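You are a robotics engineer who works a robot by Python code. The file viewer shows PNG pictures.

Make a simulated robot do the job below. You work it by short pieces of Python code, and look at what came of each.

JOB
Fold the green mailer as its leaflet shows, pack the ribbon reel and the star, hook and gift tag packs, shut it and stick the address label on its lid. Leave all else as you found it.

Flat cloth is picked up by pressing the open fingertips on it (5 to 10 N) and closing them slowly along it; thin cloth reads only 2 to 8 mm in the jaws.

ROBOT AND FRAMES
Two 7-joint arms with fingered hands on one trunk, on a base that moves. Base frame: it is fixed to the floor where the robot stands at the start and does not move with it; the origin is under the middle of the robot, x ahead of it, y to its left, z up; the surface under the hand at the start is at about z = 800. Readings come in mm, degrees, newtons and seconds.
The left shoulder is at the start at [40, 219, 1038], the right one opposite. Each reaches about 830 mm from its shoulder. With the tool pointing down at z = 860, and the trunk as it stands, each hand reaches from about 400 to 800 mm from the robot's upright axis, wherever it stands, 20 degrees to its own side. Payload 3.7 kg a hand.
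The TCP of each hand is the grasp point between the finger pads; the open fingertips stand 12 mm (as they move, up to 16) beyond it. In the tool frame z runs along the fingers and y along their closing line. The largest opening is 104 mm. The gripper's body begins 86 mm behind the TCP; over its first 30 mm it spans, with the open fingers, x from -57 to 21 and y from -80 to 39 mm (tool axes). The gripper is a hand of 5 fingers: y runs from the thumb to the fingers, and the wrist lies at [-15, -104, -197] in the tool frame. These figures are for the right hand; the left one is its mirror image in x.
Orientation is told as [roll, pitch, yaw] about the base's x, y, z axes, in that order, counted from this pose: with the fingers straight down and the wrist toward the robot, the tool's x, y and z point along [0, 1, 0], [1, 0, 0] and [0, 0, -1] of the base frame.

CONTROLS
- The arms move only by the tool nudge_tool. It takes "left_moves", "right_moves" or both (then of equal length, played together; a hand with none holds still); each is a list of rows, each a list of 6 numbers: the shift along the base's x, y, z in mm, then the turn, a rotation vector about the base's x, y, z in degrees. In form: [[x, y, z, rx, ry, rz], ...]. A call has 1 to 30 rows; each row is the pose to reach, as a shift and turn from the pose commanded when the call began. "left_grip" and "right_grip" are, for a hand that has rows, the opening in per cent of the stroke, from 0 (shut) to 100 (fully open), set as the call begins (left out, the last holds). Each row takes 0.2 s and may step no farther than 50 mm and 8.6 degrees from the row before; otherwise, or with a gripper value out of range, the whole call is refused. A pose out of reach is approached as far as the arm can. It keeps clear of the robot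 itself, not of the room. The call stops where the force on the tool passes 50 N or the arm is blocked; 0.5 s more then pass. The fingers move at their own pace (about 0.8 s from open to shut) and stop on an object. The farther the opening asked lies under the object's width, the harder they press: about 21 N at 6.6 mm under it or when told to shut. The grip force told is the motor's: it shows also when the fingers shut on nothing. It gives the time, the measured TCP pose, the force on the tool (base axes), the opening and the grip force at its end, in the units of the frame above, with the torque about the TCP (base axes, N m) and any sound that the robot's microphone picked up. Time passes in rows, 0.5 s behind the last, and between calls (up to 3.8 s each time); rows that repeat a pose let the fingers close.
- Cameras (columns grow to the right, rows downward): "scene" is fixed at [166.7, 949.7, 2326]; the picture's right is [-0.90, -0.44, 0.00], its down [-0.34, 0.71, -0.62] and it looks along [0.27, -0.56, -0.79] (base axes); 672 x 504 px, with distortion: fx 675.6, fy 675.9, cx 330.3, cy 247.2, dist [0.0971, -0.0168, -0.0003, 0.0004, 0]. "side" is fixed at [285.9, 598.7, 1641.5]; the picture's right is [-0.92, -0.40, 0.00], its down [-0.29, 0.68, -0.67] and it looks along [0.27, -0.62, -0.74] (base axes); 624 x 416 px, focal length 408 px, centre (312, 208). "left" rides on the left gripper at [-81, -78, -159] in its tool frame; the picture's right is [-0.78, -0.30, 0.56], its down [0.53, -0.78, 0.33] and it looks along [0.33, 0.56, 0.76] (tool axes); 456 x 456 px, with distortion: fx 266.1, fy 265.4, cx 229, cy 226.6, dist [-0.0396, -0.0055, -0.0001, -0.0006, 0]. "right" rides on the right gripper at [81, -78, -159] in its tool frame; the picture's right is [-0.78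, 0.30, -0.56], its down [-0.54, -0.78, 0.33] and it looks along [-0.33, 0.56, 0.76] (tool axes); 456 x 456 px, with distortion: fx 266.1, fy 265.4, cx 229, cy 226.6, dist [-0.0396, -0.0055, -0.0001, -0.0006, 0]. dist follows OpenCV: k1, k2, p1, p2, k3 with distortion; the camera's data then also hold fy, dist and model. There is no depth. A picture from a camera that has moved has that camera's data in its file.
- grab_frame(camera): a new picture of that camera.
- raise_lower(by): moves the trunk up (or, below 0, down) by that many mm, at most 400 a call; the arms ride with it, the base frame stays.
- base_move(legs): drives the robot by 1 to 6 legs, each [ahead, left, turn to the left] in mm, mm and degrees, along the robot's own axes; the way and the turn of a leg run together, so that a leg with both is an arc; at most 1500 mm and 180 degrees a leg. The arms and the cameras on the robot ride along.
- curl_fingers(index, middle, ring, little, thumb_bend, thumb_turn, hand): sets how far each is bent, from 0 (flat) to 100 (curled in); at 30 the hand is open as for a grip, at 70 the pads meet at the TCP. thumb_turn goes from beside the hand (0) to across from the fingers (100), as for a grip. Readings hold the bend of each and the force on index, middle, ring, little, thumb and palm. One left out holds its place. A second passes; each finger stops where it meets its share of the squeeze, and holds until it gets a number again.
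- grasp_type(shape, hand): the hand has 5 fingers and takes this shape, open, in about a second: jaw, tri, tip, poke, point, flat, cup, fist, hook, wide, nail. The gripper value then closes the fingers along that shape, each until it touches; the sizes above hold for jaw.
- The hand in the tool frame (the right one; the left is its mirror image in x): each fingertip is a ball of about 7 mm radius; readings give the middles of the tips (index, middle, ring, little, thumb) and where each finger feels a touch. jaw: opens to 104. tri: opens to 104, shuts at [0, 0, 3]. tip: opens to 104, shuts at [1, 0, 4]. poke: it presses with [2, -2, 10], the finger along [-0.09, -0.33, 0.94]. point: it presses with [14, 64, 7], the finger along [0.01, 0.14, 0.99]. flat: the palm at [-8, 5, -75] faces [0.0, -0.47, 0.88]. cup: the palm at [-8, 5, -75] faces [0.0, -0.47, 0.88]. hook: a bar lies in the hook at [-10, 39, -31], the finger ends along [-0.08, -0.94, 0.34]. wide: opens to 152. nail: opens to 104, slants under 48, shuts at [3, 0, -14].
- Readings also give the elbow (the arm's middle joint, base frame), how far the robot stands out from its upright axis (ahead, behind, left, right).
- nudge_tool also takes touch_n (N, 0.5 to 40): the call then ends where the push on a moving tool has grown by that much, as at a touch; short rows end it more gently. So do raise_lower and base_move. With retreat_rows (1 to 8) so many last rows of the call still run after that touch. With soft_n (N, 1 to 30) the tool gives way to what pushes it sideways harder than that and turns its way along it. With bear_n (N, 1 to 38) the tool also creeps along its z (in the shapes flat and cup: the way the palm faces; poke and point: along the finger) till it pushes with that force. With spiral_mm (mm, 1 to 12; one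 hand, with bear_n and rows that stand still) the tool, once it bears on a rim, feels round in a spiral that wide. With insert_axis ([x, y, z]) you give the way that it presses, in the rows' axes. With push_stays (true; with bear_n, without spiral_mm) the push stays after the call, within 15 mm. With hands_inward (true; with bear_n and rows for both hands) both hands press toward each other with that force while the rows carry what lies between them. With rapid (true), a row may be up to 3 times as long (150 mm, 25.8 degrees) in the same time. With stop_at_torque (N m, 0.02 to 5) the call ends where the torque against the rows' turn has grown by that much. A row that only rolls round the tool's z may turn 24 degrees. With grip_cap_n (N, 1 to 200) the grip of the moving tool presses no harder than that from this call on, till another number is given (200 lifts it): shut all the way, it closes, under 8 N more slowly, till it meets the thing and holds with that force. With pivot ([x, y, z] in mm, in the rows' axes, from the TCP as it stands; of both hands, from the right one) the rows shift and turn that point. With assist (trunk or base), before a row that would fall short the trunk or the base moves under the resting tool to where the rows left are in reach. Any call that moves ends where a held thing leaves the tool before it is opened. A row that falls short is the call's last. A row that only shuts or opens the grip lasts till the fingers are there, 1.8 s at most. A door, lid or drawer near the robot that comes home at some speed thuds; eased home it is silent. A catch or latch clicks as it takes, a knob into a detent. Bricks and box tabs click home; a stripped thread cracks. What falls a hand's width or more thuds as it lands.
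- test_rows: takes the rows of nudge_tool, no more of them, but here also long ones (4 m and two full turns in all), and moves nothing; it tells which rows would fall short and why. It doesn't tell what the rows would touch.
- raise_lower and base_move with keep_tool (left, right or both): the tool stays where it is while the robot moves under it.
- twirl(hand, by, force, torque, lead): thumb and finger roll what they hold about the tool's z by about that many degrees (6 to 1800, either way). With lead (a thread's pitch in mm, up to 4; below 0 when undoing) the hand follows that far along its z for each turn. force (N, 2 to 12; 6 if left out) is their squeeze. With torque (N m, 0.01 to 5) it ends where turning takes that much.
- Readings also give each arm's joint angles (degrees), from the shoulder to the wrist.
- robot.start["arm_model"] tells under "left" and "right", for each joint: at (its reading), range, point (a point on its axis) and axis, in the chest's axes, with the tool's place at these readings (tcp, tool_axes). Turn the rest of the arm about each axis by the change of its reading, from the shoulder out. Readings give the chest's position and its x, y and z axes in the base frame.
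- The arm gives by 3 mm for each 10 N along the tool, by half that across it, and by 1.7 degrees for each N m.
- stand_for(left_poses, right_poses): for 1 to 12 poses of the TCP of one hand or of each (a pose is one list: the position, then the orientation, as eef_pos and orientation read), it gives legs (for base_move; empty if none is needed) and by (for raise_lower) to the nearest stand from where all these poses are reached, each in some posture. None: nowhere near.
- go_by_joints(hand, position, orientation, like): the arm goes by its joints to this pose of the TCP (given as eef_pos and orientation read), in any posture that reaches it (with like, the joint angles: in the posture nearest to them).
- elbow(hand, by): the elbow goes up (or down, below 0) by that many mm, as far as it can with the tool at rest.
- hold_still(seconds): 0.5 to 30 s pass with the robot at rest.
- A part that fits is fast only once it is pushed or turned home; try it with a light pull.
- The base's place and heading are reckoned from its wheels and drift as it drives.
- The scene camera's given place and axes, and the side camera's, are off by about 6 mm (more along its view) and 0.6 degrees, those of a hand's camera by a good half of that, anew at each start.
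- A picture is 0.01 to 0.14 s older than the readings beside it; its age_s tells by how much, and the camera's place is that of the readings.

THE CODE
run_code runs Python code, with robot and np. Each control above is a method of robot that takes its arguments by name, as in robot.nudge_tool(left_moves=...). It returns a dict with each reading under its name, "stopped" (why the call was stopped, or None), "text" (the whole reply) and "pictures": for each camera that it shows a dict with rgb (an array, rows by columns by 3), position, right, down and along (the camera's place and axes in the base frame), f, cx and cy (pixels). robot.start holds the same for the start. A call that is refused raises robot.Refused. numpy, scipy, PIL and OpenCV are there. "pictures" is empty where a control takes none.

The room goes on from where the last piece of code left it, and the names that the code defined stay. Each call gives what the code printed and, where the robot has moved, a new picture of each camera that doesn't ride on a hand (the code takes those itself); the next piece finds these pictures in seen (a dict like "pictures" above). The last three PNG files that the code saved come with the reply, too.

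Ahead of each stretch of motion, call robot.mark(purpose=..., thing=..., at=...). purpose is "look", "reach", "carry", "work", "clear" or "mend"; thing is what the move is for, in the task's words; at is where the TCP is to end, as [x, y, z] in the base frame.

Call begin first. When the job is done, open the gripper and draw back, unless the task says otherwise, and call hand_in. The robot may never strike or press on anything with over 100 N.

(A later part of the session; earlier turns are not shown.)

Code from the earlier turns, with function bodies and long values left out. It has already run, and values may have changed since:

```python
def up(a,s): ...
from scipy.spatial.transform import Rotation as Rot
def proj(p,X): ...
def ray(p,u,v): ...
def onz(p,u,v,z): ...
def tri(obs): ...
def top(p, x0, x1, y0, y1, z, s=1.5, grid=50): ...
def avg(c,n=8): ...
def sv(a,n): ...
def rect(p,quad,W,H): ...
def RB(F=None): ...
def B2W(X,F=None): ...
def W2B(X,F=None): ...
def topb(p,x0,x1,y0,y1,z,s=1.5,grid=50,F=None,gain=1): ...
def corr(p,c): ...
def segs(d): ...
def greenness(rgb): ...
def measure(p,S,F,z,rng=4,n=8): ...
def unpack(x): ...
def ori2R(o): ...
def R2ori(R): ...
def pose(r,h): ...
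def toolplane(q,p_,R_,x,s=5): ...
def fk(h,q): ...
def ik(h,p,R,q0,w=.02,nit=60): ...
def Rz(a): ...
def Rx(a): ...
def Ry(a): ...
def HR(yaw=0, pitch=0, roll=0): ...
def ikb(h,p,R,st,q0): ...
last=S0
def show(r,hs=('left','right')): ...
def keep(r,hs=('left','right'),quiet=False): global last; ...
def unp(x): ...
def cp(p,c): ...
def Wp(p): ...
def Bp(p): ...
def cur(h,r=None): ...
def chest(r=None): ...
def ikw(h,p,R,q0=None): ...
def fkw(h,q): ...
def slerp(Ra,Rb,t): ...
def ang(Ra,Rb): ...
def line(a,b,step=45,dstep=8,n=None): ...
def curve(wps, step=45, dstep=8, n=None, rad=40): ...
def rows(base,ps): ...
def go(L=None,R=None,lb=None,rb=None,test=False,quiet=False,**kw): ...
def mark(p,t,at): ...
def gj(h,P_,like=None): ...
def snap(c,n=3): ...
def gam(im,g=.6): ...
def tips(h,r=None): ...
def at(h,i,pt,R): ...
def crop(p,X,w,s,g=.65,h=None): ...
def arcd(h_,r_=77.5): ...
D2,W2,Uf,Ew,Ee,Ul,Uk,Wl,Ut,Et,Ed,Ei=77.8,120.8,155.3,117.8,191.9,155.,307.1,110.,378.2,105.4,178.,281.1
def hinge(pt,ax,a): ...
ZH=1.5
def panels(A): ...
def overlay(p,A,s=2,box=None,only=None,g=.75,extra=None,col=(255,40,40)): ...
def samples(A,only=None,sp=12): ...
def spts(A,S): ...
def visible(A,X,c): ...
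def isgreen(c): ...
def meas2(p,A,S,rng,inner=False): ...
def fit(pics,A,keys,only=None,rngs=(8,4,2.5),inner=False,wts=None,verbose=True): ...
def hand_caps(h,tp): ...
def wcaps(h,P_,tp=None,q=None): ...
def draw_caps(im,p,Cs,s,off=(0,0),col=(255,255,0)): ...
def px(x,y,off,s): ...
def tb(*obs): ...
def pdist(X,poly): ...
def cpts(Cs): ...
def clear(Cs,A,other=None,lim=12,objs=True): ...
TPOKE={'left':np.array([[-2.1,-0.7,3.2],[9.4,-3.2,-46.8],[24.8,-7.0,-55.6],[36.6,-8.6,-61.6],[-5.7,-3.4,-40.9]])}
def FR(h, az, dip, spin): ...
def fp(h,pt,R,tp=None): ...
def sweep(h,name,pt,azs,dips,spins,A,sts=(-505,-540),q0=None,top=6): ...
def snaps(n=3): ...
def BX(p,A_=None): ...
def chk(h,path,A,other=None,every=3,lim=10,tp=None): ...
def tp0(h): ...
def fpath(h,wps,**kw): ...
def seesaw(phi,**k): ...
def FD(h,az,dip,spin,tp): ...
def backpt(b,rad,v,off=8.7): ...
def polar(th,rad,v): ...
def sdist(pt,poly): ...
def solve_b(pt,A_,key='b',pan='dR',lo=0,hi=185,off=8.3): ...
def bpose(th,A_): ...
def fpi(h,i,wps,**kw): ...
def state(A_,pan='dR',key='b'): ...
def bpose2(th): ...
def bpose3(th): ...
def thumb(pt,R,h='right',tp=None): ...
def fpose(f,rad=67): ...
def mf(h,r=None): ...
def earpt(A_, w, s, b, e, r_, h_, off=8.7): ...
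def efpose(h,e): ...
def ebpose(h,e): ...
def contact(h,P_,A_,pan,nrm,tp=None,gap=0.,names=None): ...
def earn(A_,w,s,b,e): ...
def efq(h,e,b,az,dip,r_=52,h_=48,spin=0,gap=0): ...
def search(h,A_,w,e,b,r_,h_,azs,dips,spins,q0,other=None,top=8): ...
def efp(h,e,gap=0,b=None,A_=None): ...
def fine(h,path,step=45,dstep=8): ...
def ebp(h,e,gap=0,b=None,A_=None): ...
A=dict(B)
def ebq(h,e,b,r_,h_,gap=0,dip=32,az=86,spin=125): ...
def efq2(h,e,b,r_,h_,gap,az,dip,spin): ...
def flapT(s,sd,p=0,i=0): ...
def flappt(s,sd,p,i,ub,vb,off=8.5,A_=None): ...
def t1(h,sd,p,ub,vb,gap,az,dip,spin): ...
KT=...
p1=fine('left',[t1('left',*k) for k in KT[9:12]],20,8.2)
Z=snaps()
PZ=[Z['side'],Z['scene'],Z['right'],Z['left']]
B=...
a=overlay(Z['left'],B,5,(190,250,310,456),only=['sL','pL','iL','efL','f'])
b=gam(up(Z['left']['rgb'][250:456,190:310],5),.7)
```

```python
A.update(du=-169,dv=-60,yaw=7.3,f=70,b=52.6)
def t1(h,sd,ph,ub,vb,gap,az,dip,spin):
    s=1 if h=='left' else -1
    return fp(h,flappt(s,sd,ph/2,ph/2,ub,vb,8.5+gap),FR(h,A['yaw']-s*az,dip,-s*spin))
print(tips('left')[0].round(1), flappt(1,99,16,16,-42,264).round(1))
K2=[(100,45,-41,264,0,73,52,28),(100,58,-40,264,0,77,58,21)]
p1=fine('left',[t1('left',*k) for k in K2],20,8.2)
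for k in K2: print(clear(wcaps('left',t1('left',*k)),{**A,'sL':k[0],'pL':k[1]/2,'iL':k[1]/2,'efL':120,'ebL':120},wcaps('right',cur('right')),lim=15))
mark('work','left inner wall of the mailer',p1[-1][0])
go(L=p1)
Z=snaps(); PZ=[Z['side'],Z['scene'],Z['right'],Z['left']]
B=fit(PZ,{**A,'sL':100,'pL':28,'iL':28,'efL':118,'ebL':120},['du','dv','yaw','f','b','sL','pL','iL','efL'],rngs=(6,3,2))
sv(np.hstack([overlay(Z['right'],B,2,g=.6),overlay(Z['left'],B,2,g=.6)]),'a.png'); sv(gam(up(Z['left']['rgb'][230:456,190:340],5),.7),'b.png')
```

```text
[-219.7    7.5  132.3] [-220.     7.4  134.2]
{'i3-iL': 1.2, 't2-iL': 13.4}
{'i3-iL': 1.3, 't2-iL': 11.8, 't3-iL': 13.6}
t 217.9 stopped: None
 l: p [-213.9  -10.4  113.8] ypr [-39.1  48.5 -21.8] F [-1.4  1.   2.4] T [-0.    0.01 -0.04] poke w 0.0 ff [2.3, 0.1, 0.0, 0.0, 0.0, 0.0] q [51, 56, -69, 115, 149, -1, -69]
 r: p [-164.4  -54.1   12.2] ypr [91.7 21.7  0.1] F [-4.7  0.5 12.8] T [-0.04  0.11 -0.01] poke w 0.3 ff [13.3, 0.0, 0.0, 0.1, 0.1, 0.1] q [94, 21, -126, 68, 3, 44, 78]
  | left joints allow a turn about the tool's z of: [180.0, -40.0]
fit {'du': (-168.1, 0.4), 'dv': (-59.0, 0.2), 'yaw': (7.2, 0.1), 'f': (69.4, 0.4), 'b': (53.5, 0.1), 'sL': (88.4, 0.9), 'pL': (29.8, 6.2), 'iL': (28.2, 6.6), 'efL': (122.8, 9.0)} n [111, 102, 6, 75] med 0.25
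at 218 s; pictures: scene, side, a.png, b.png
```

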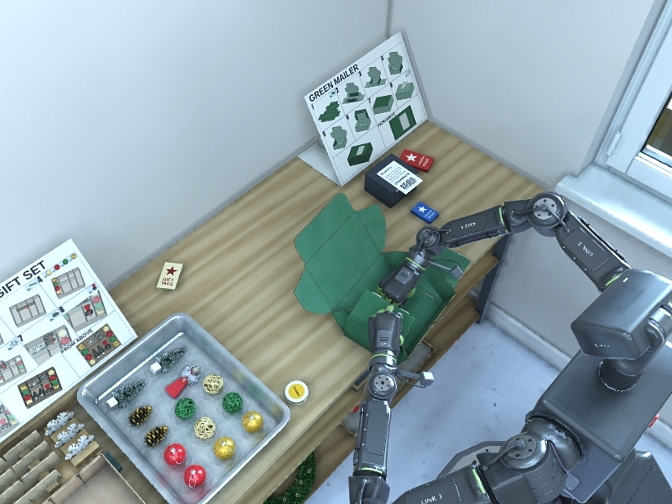

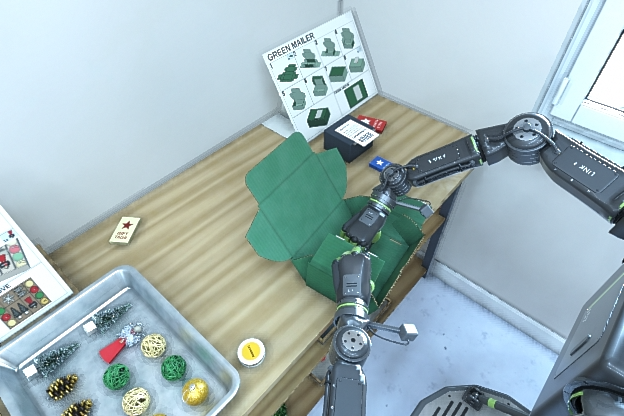

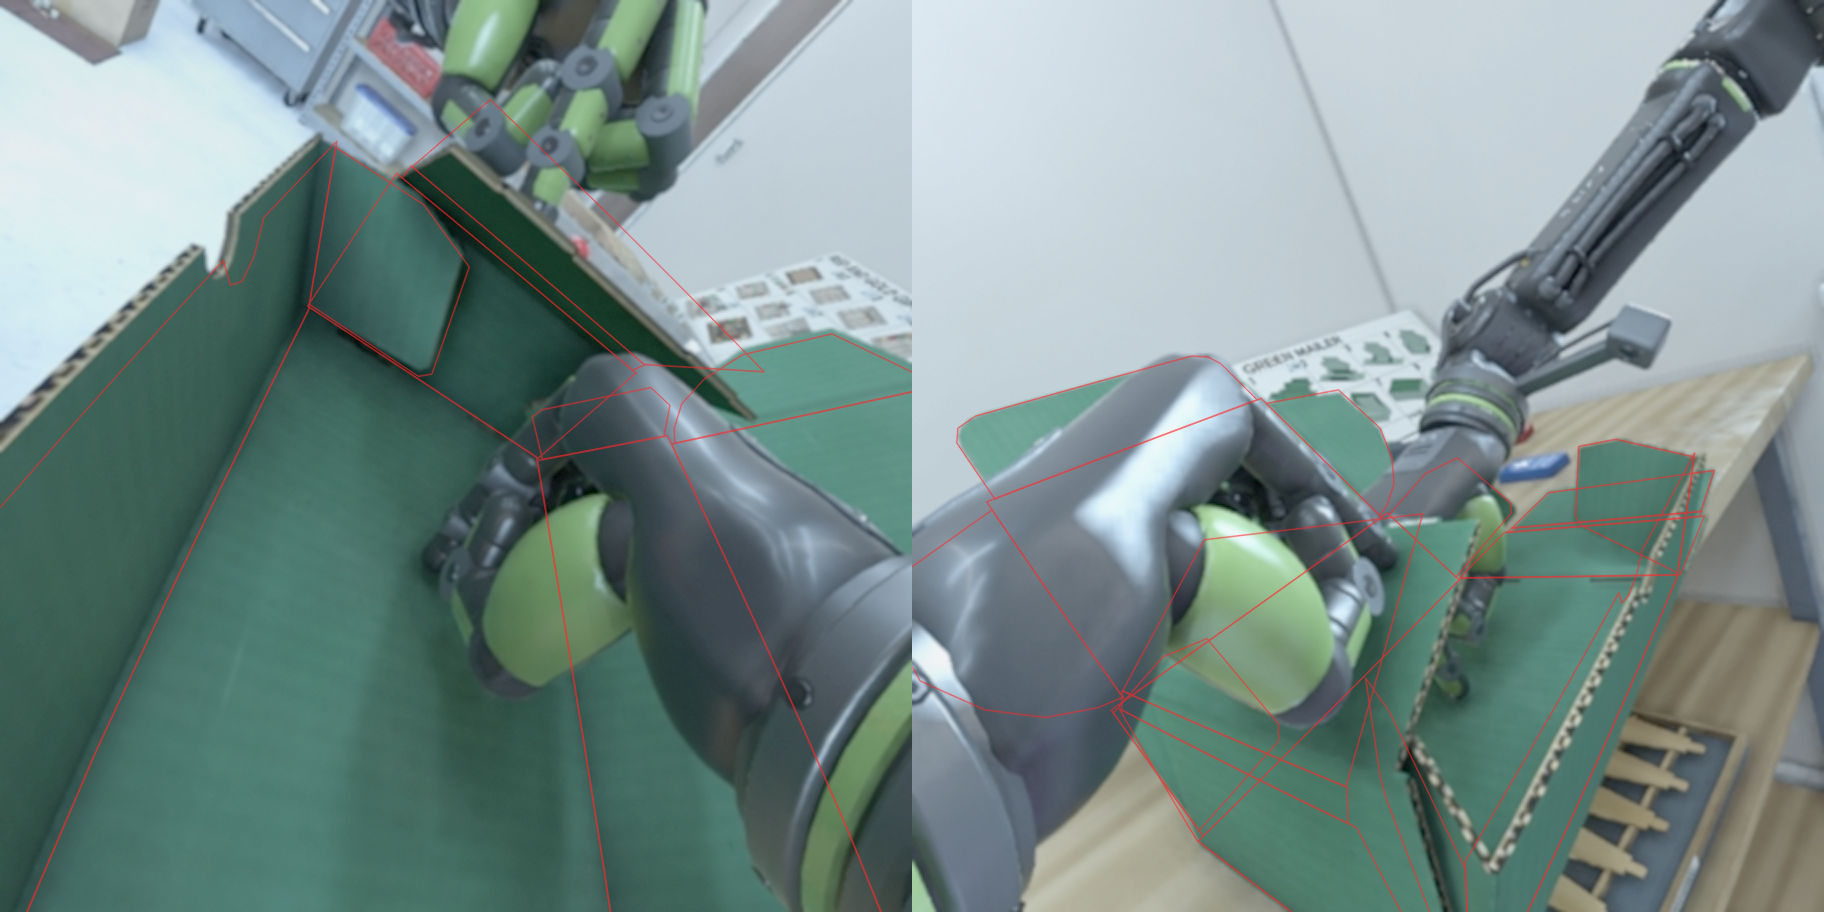

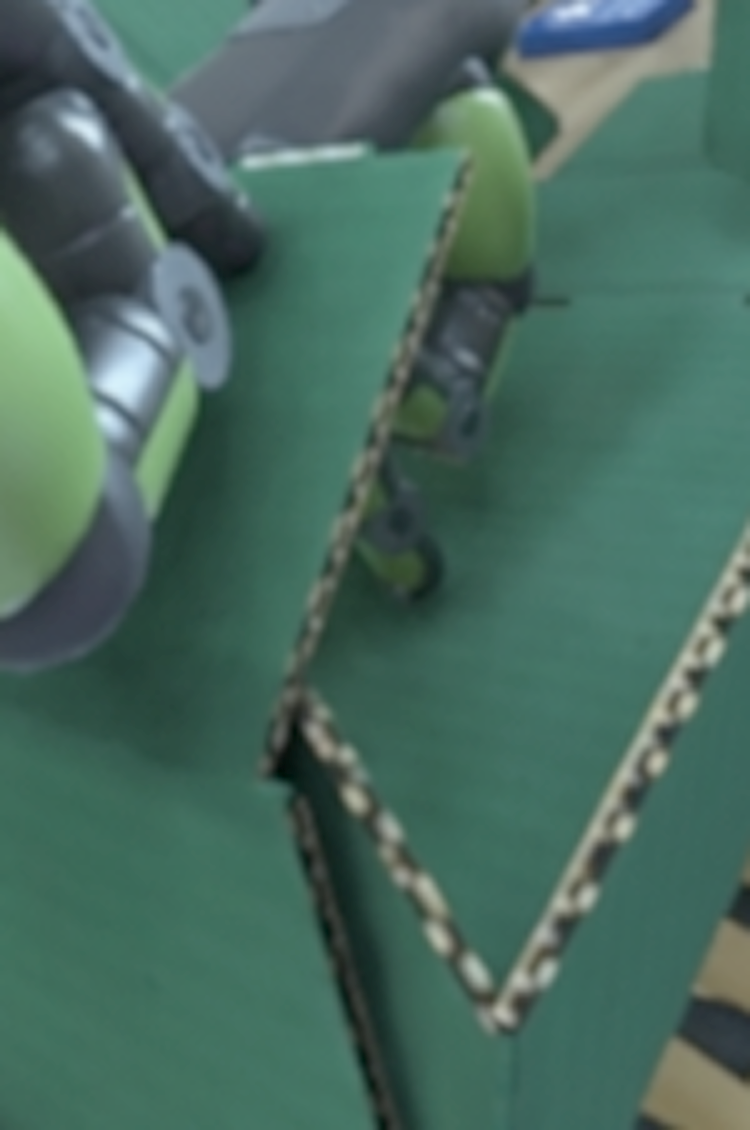

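```python
def T2R(dip=11,roll=17,dyaw=0):
    z=np.array([0,np.cos(np.radians(dip)),-np.sin(np.radians(dip))]);y=np.array([1.,0,0])
    y=Rot.from_rotvec(z*np.radians(roll)).as_matrix()@y
    return Rz(A['yaw']+dyaw)@np.stack([np.cross(y,z),y,z],1)
R2=T2R(); print(R2.round(2))
TP2=TPOKE['right'].copy(); TP2[0]=[7.5,73,-3]; TP2[4]=[0,-73,-4]
Aup={**A,'f':90,'b':90,'efR':68,'ebR':85,'sL':55,'pL':14,'iL':14,'efL':75,'ebL':75}
Fin=fp('right',BX([87,-107,48]),R2,TP2[0]); Hk=fp('right',BX([130,-107,52]),R2,TP2[0])
q=last['right_joint angles']
for P_,A_ in ((Hk,{**Aup,'b':53,'f':70,'ebR':70}),(Fin,Aup)):
    q,er,m,_=ikw('right',*P_,q);print(P_[0].round(),er,m,q.round(),clear(wcaps('right',P_,TP2,q),A_,lim=12))
def wallpt(w,ang_,vb,h_,off=8.5):
    sg=-1 if w=='f' else 1
    return BX((hinge((sg*D2,0,ZH),(0,-sg,0),ang_)@np.array([sg*(D2+h_),vb,ZH-off,1]))[:3])
def lfp(f,gap=0,vb=-92,h_=47): return fp('left',wallpt('f',f,vb,h_,8.5+gap),FR('left',A['yaw']-22,np.interp(f,[70,90],[40,46]),-30))
ql=last['left_joint angles']
for f in (70,90):
    P_=lfp(f); ql,er,m,_=ikw('left',*P_,ql);print(P_[0].round(),er,m,ql.round(),clear(wcaps('left',P_,q=ql),{**Aup,'f':f},wcaps('right',Fin,TP2,q),lim=25))
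# transit
L0=lfp(70,12)
rel=[t1('left',*k) for k in ((99,42,-44,264,0,70,52,28),(92,31,-50,264,0,60,48,30),(76,29,-58,264,0,52,44,30),(60,28,-68,264,1,45,42,30))]
pl=fine('left',rel,35,8.2); a=pl[-1]
pl+=curve([a,fp('left',BX([-118,185,118]),slerp(a[1],L0[1],.3)),fp('left',BX([-140,60,75]),slerp(a[1],L0[1],.8)),(L0[0]+[-14,25,4],L0[1]),L0],step=45,dstep=8.2,rad=40)
Rr=cur('right'); SO=(Hk[0]+Rz(A['yaw'])@[0,-62,14],R2)
pr=[Rr]*4+[(Rr[0]+[0,0,22],Rr[1])]; pr+=curve([pr[-1],(Rr[0]+[0,-10,105],slerp(Rr[1],R2,.1)),(np.array([-130,-215,128.]),slerp(Rr[1],R2,.7)),SO],step=42,dstep=8.2,rad=35)
n=max(len(pl),len(pr)); pl+=[pl[-1]]*(n-len(pl)); pr+=[pr[-1]]*(n-len(pr)); print(n)
Ar={**A,'sL':55,'pL':14,'iL':14,'efL':75,'ebL':75}
chk('left',pl,Ar,other=pr,every=2,lim=10); chk('right',pr,Ar,other=pl,every=2,lim=10)
print(go(L=pl,R=pr,test=True)[:400])
```

```text
[[ 0.27  0.96 -0.12]
 [ 0.22  0.07  0.97]
 [ 0.94 -0.29 -0.19]]
[ -99. -153.   65.] 7.652779469160725e-14 20.742992089698504 [  90.   39. -125.   74.   34.   30.  151.] {'m2-ebR': -9.0, 'm3-ebR': -7.7, 'm1-ebR': -5.1, 'r2-ebR': -4.9, 'i2-b': -4.7, 'i2-ebR': -4.7, 'i3-b': -4.3}
[-141. -159.   61.] 3.32970970301289e-13 22.73987514041407 [  90.   46. -124.   86.   35.   25.  145.] {'i2-b': -4.7, 'i2-ebR': -4.7, 'i3-b': -4.6, 'i3-ebR': -4.6, 'm2-ebR': -1.2, 'm3-ebR': -0.2, 'm1-ebR': 1.5}
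[-261. -162.   44.] 2.21980646867526e-13 16.61153498630717 [  8.  -6. -65.  92.  85.  71. -72.] {'i3-f': 0.4, 'm1-f': 1.5, 'i2-f': 1.9, 'm2-f': 2.0, 'r1-f': 10.7, 'r2-f': 11.2, 'i1-f': 12.1}
[-246. -160.   50.] 1.7053025658242404e-13 15.919586358765201 [ 10.  -7. -64.  96.  94.  71. -82.] {'i3-f': 0.4, 'i2-f': 6.0, 'm1-f': 9.6, 'm2-f': 10.1, 'r1-f': 16.2, 'r2-f': 16.7, 'i3-efR': 19.4}
20
l 0 [-217.   -4.  121.] e0 m24 [65, 59, -88, 120, 117, 16, -30] {'cuff-iL': -18.5, 'palm-iL': -11.5}
l 2 [-225.   15.  135.] e0 m16 [61, 62, -89, 128, 131, 34, -44] {'palm-iL': 1.0}
l 4 [-237.   47.  142.] e0 m10 [47, 65, -79, 134, 129, 44, -48] {'l2-iL': -8.1, 'l3-iL': -7.4, 'r3-iL': -0.6, 'l1-iL': 3.0, 'r2-iL': 7.9}
l 6 [-252.   87.  139.] e0 m7 [30, 68, -66, 137, 122, 50, -47] {'m2-iL': -2.7, 'm3-iL': -1.7, 'i2-iL': 7.7, 'i3-iL': 9.0}
l 8 [-299.  107.  122.] e0 m1 [5, 65, -55, 143, 110, 60, -52] {}
l 10 [-315.   33.   92.] e0 m8 [-9, 32, -51, 136, 98, 56, -75] {}
l 12 [-310.  -47.   68.] e0 m23 [-8, 12, -57, 121, 85, 59, -77] {}
l 14 [-289. -125.   47.] e0 m22 [0, -1, -63, 103, 81, 67, -74] {}
l 16 [-272. -163.   39.] e0 m16 [6, -7, -66, 92, 83, 71, -72] {}
l 18 [-272. -163.   39.] e0 m16 [6, -7, -66, 92, 83, 71, -72] {}
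l 19 [-272. -163.   39.] e0 m16 [6, -7, -66, 92, 83, 71, -72] {}
r 0 [-164.  -54.   12.] e0 m49 [76, 26, -91, 68, -41, 50, 102] {'i3-base': 0.5, 'i3-table': 3.2}
r 2 [-164.  -54.   12.] e0 m49 [71, 26, -82, 68, -50, 53, 106] {'i3-base': 0.5, 'i3-table': 3.2}
r 4 [-164.  -54.   34.] e0 m50 [73, 27, -82, 69, -50, 54, 109] {}
r 6 [-163.  -69.  106.] e0 m53 [83, 32, -89, 73, -37, 52, 119] {}
r 8 [-156. -101.  120.] e0 m48 [86, 36, -95, 72, -25, 51, 124] {}
r 10 [-148. -135.  122.] e0 m42 [87, 40, -99, 70, -16, 51, 130] {}
r 12 [-140. -170.  125.] e0 m36 [88, 44, -104, 70, -7, 50, 136] {}
r 14 [-131. -200.  124.] e0 m28 [89, 47, -109, 69, 0, 49, 144] {}
r 16 [-117. -214.  112.] e0 m21 [90, 47, -116, 69, 9, 45, 151] {}
r 18 [-100. -215.   90.] e0 m16 [91, 45, -122, 68, 20, 41, 156] {}
r 19 [ -91. -215.   79.] e0 m13 [91, 44, -126, 68, 25, 38, 159] {}
every row is in reach
left fingertips at the last pose, as now bent (base frame): [[286.0, -44.0, 839.0], [246.0, -15.0, 849.0], [242.0, 3.0, 842.0], [240.0, 17.0, 838.0], [247.0, -29.0, 854.0]]
right fingertips at the last pose, as now bent (base frame): [[438.0, -147.0, 877.0], [430.0, -194.0, 873.0], [420.0, -203.0, 860.0], [412.0, -210.0, 850.0], [436.0, -186.0, 886.0]]
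at 218 s; pictures: scene, side
```

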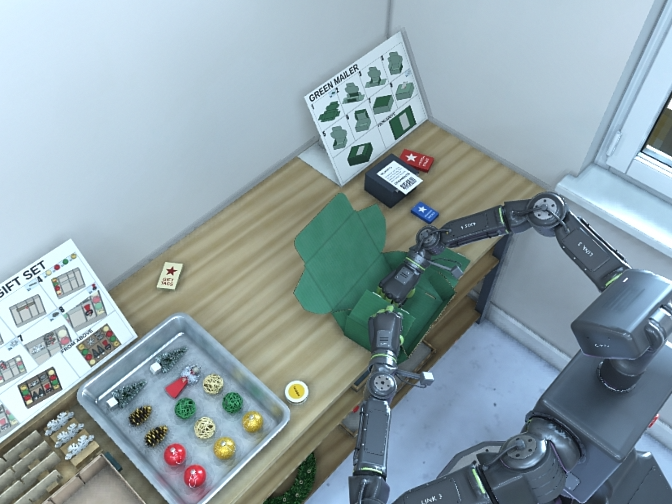

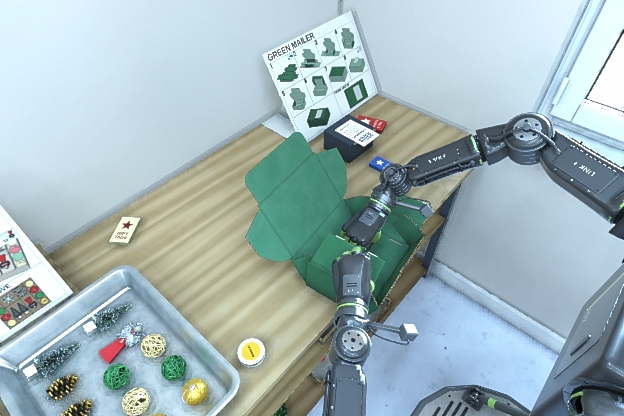

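```python
pr=[Rr]*7+[(Rr[0]+[0,0,24],Rr[1])]; pr+=curve([pr[-1],(Rr[0]+[0,-10,105],slerp(Rr[1],R2,.1)),(np.array([-130,-215,128.]),slerp(Rr[1],R2,.7)),(SO[0]+[0,0,6],SO[1])],step=46,dstep=8.4,rad=35)
print(len(pr))
mark('reach','front and back walls of the mailer',Hk[0])
go(L=pl,R=pr)
keep(robot.curl_fingers(hand='right',index=20,thumb_bend=20))
print(last['right_fingertips'],last['right_bend'])
Z=snaps(); PZ=[Z['side'],Z['scene'],Z['right'],Z['left']]
B=fit(PZ,Ar,['du','dv','yaw','f','b'],only=['base','f','b','l','t','dL','iR','sR','dR'])
sv(np.hstack([overlay(Z['right'],B,2,g=.6),overlay(Z['left'],B,2,g=.6)]),'a.png'); sv(overlay(Z['side'],B,3,(220,100,520,400)),'b.png')
```

```text
22
t 223.4 stopped: None
 l: p [-272.2 -164.4   40.3] ypr [ 45.   56.8 -50.1] F [-0.7 -0.  -0.5] T [-0.02  0.   -0.01] poke w 0.0 ff [0.0, 0.1, 0.1, 0.1, 0.1, 0.0] q [16, -3, -76, 93, 93, 82, -72]
 r: p [ -88.2 -216.3   76.9] ypr [  4.6 -16.5  78.3] F [-0.1  0.2  0.9] T [ 0.03 -0.   -0.01] poke w 0.3 ff [0.0, 0.0, 0.0, 0.1, 0.0, 0.0] q [93, 42, -129, 67, 29, 40, 157]
  | left joints allow a turn about the tool's z of: [110.0, -10.0]
  | right joints allow a turn about the tool's z of: [10.0, -60.0]
t 224.7 stopped: None
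 l: p [-272.1 -164.5   40.1] ypr [ 45.1  57.  -50.1] F [-0.3  0.6  0. ] T [-0.02  0.   -0.01] poke w 0.0 ff [0.0, 0.0, 0.0, 0.0, 0.0, 0.1] q [16, -3, -76, 93, 93, 82, -72]
 r: p [ -88.  -216.8   77. ] ypr [  4.6 -16.5  78.3] F [ 1.   0.8 -0.3] T [-0.03 -0.02  0.01] fingers w 25.1 ff [0.0, 0.0, 0.0, 0.0, 0.0, 0.1] q [93, 42, -129, 67, 29, 40, 157]
[[4.6, 18.9, 7.2], [-9.4, -2.7, -46.4], [-25.2, -6.0, -55.2], [-38.2, -9.0, -62.4], [1.8, -18.8, -8.3]] [56.0, 93.0, 95.0, 96.0, 50.0, 100.0]
fit {'du': (-166.8, 0.4), 'dv': (-60.5, 0.4), 'yaw': (7.6, 0.1), 'f': (68.3, 0.4), 'b': (53.8, 0.1)} n [81, 77, 51, 61] med 0.31
at 225 s; pictures: scene, side, a.png, b.png
```

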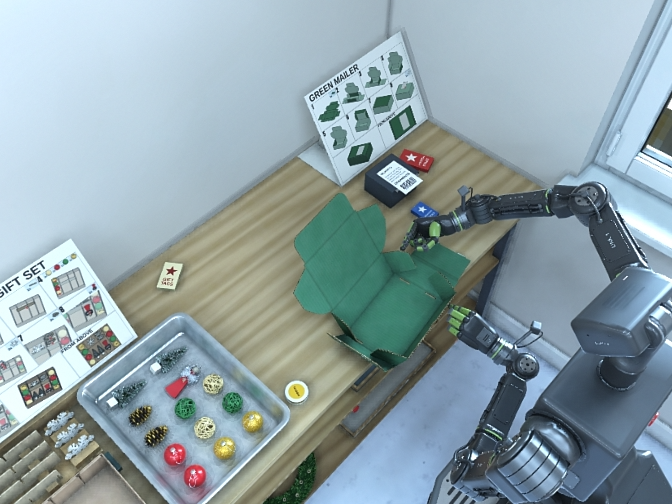

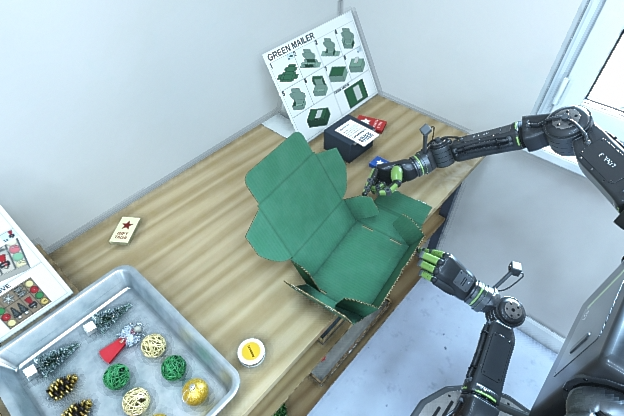

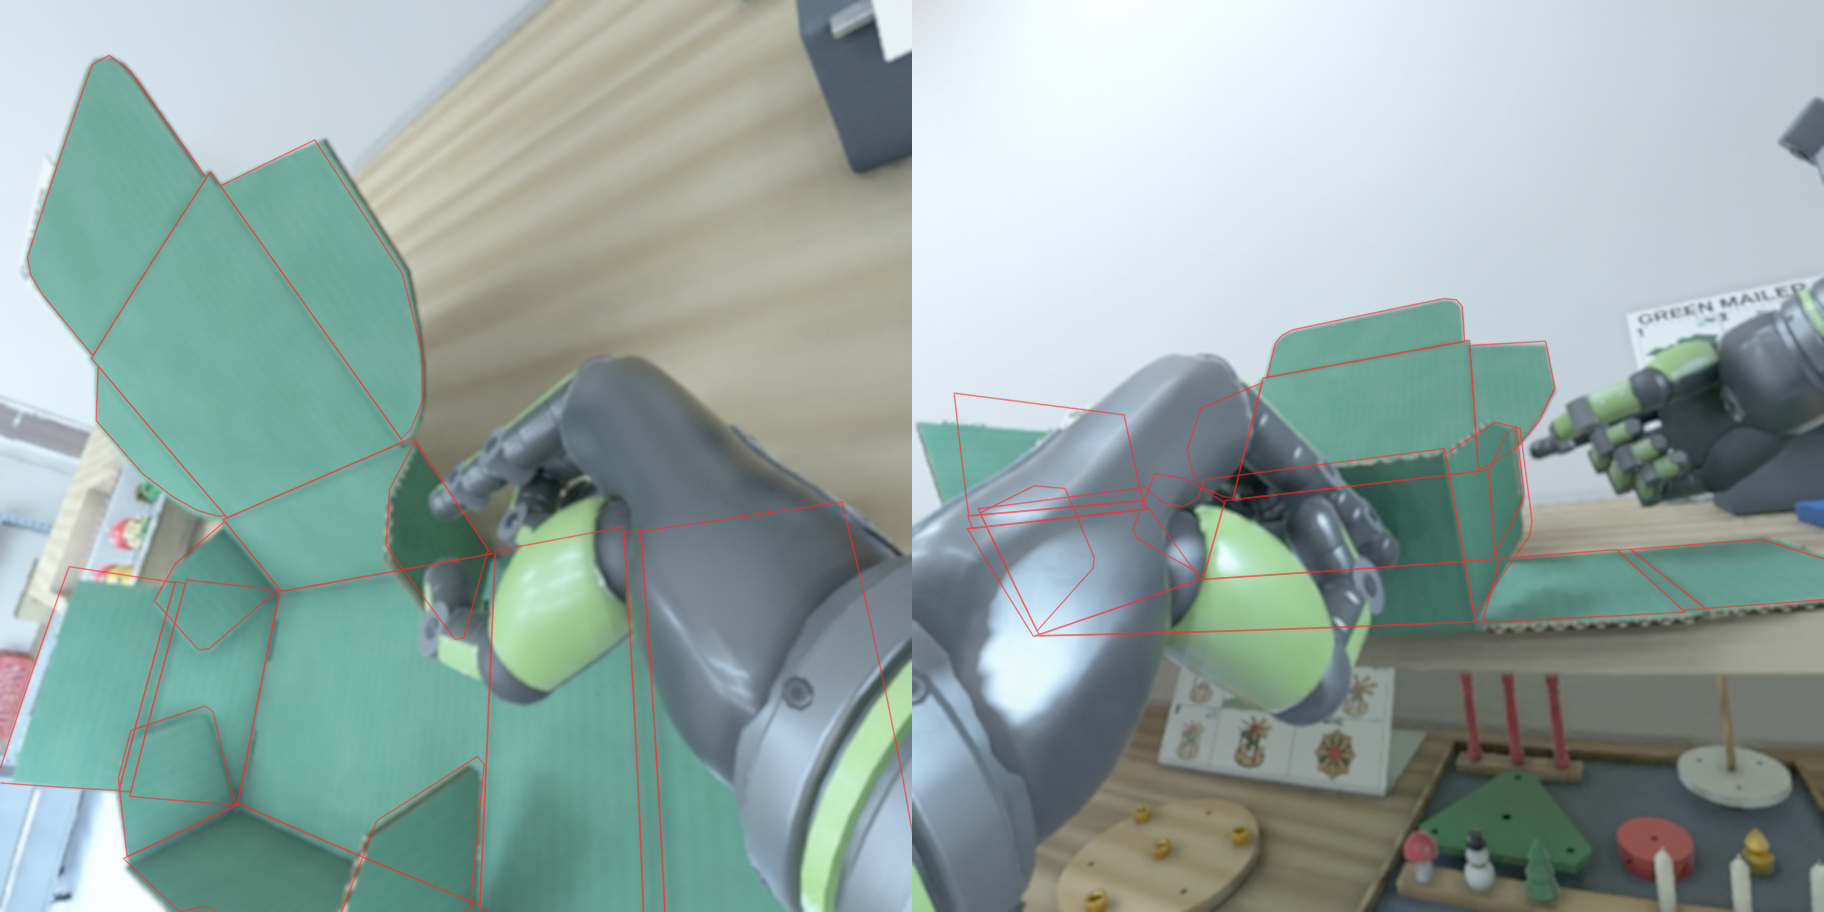

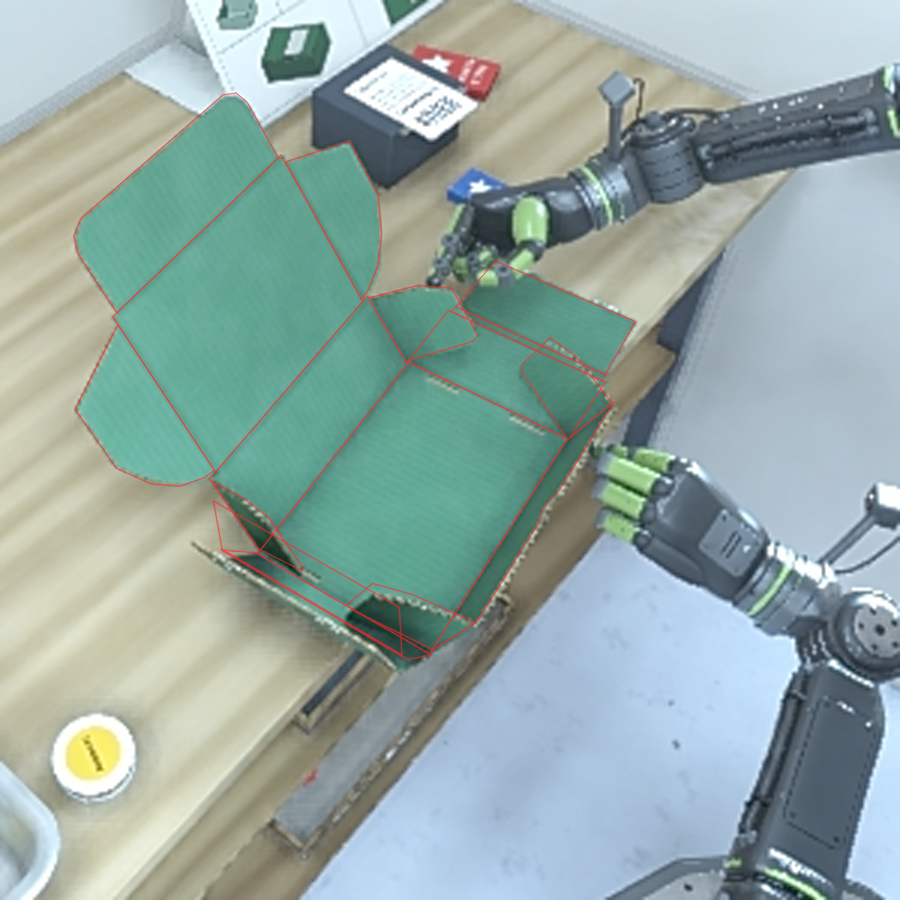

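```python
Z=snaps(); PZ=[Z['side'],Z['scene'],Z['right'],Z['left']]
B=fit(PZ,{**B,'sL':52,'pL':10,'iL':10,'efL':68,'ebL':72,'efR':67,'ebR':68},['du','dv','yaw','f','b','sL','pL','iL','efL','ebL','efR','ebR'],rngs=(8,4,2.5))
im=overlay(Z['right'],B,2,g=.6); draw_caps(im,Z['right'],[c for c in wcaps('right',cur('right'),TP2) if c[0][0] in 'it'],2)
im2=overlay(Z['left'],B,2,g=.6); draw_caps(im2,Z['left'],[c for c in wcaps('right',cur('right'),TP2) if c[0][0] in 'itl'],2)
sv(np.hstack([im,im2]),'a.png')
im=overlay(Z['side'],B,4,(280,120,480,350)); draw_caps(im,Z['side'],[c for c in wcaps('right',cur('right'),TP2) if c[0][0] in 'it'],4,(280,120)); sv(im,'b.png')
print(last['right_gripper_force'],[ (k,v) for k,v in last.items() if 'cap' in k])
```

```text
fit {'du': (-167.2, 0.3), 'dv': (-60.9, 0.3), 'yaw': (7.8, 0.1), 'f': (68.4, 0.5), 'b': (53.7, 0.1), 'sL': (49.3, 0.4), 'pL': (17.4, 4.7), 'iL': (-3.0, 4.7), 'efL': (59.8, 6.6), 'ebL': (59.5, 0.6), 'efR': (70.4, 0.7), 'ebR': (74.5, 2.2)} n [125, 99, 76, 83] med 0.26
0.1 []
at 225 s; pictures: a.png, b.png
```

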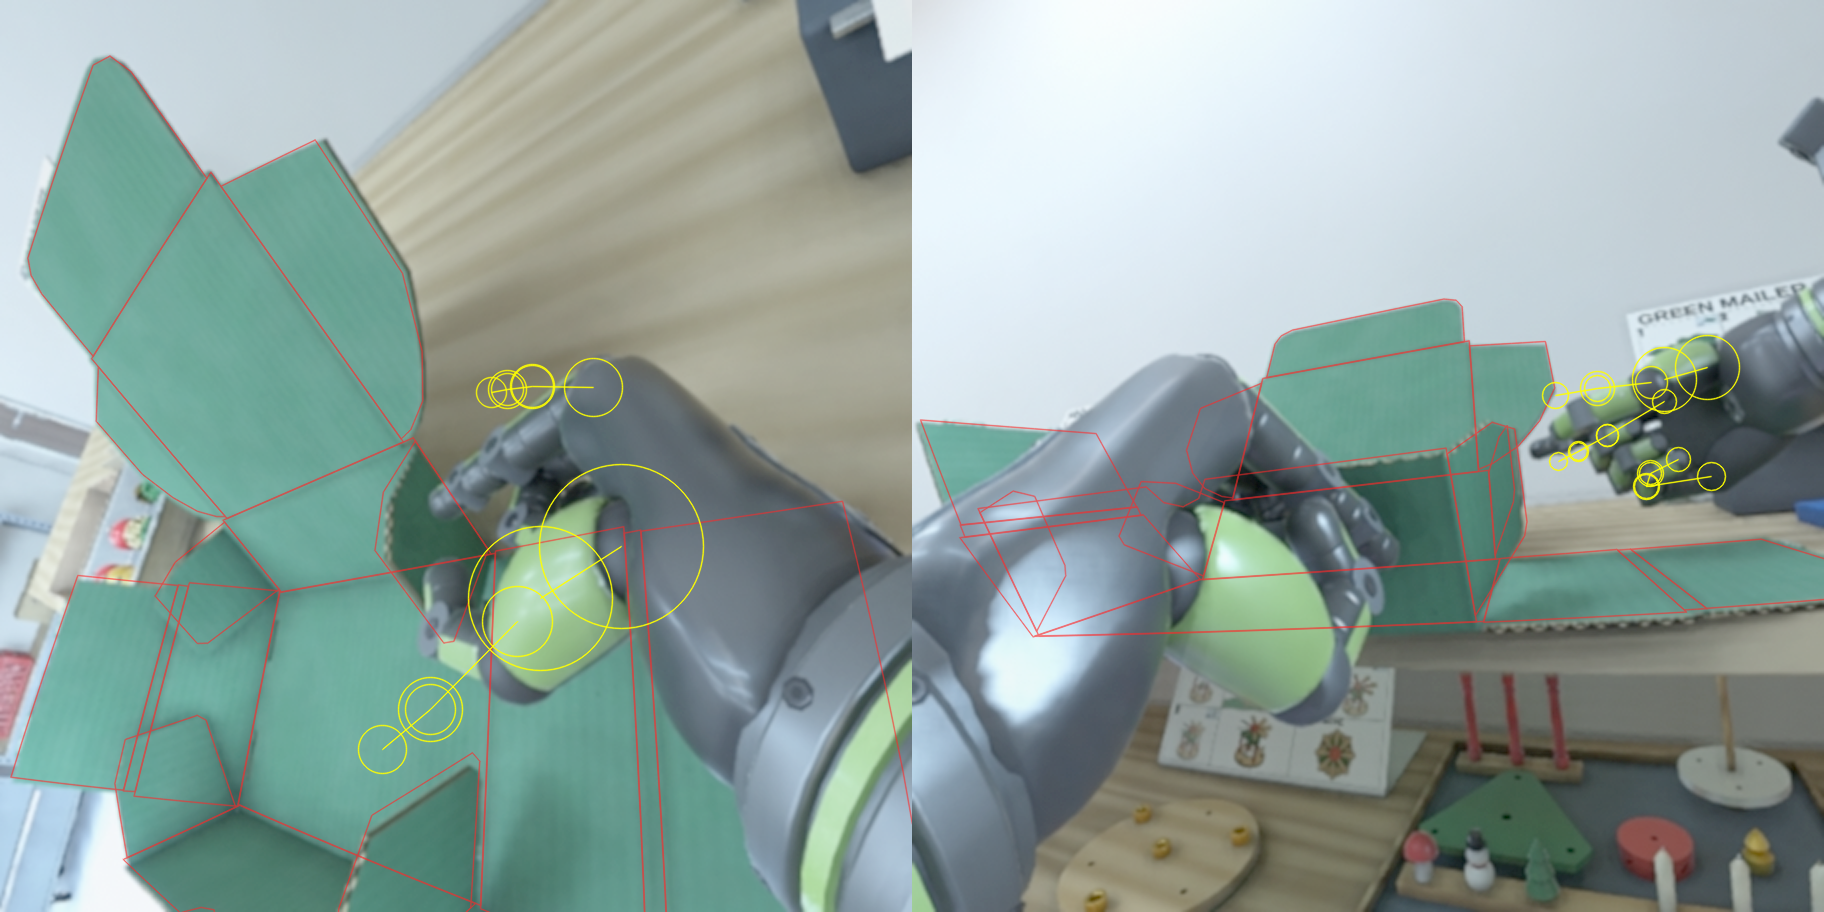

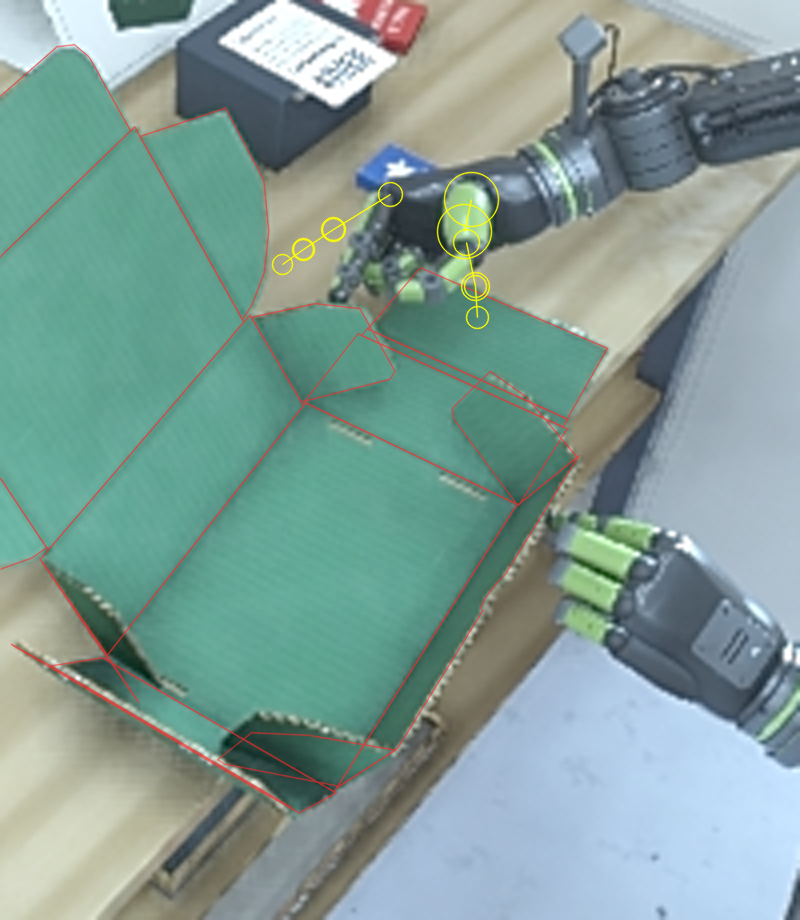

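```python
A.update({k:B[k] for k in ('du','dv','yaw','f','b','sL','efL','ebL')}); A.update(pL=7,iL=7,efR=69,ebR=70,dv=-61,du=-167.8)
R2=T2R()
Rr=cur('right')
pr=line(Rr,(Rr[0]+Rz(A['yaw'])@[3,10,-3],R2),n=4); pl=line(cur('left'),lfp(68.5,5),n=4)
go(L=pl,R=pr,grip_cap_n=200)
print(last['right_fingertips'],last['right_bend'])
```

```text
t 226.0 stopped: None
 l: p [-264.6 -164.1   41. ] ypr [ 45.5  56.9 -50. ] F [ 0.6 -0.9  0.1] T [-0.02  0.02  0.02] poke w 0.0 ff [0.0, 0.0, 0.0, 0.0, 0.1, 0.0] q [21, -2, -80, 92, 98, 88, -72]
 r: p [ -85.3 -205.7   75.5] ypr [  4.3 -16.9  79. ] F [ 0.5  0.9 -0.1] T [ 0.   -0.01 -0.01] fingers w 91.9 ff [0.0, 0.0, 0.0, 0.1, 0.0, 0.0] q [92, 41, -128, 68, 30, 38, 157]
  | left joints allow a turn about the tool's z of: [110.0, -10.0]
  | right joints allow a turn about the tool's z of: [10.0, -60.0]
[[6.5, 44.3, 6.6], [-9.4, -2.7, -46.4], [-25.2, -6.0, -55.2], [-38.2, -9.0, -62.4], [-6.9, -62.1, 0.6]] [38.0, 93.0, 95.0, 96.0, 33.0, 100.0]
at 226 s; pictures: scene, side
```

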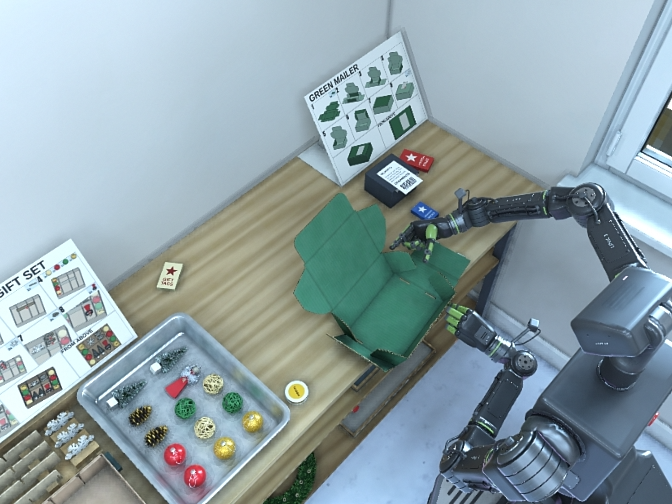

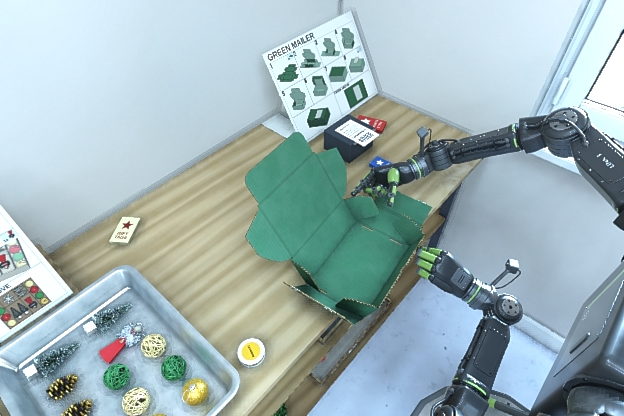

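```python
keep(robot.curl_fingers(hand='right',index=20,thumb_bend=22))
print(last['right_fingertips'],last['right_bend'])
Z=snaps()
im=overlay(Z['right'],A,2,g=.6); draw_caps(im,Z['right'],[c for c in wcaps('right',cur('right')) if c[0][0] in 'it'],2)
im2=overlay(Z['left'],A,2,g=.6); draw_caps(im2,Z['left'],[c for c in wcaps('right',cur('right')) if c[0][0] in 'itl'],2)
sv(np.hstack([im,im2]),'a.png')
```

```text
t 226.9 stopped: None
 l: p [-264.6 -164.4   41.1] ypr [ 45.3  56.9 -50. ] F [-0.7  0.6 -0.2] T [-0.03  0.03  0.03] poke w 0.0 ff [0.0, 0.0, 0.0, 0.1, 0.0, 0.1] q [21, -2, -80, 92, 98, 88, -72]
 r: p [ -85.2 -205.9   75.3] ypr [  4.3 -17.   79.1] F [ 0.6 -0.1 -0.5] T [0.01 0.01 0.  ] fingers w 102.0 ff [0.0, 0.0, 0.0, 0.0, 0.0, 0.0] q [92, 41, -128, 68, 30, 38, 157]
[[5.2, 51.1, 4.8], [-9.4, -2.7, -46.4], [-25.2, -6.0, -55.2], [-38.2, -9.0, -62.4], [-6.9, -65.7, -2.0]] [34.0, 93.0, 95.0, 96.0, 24.0, 96.0]
at 227 s; pictures: scene, side, a.png
```

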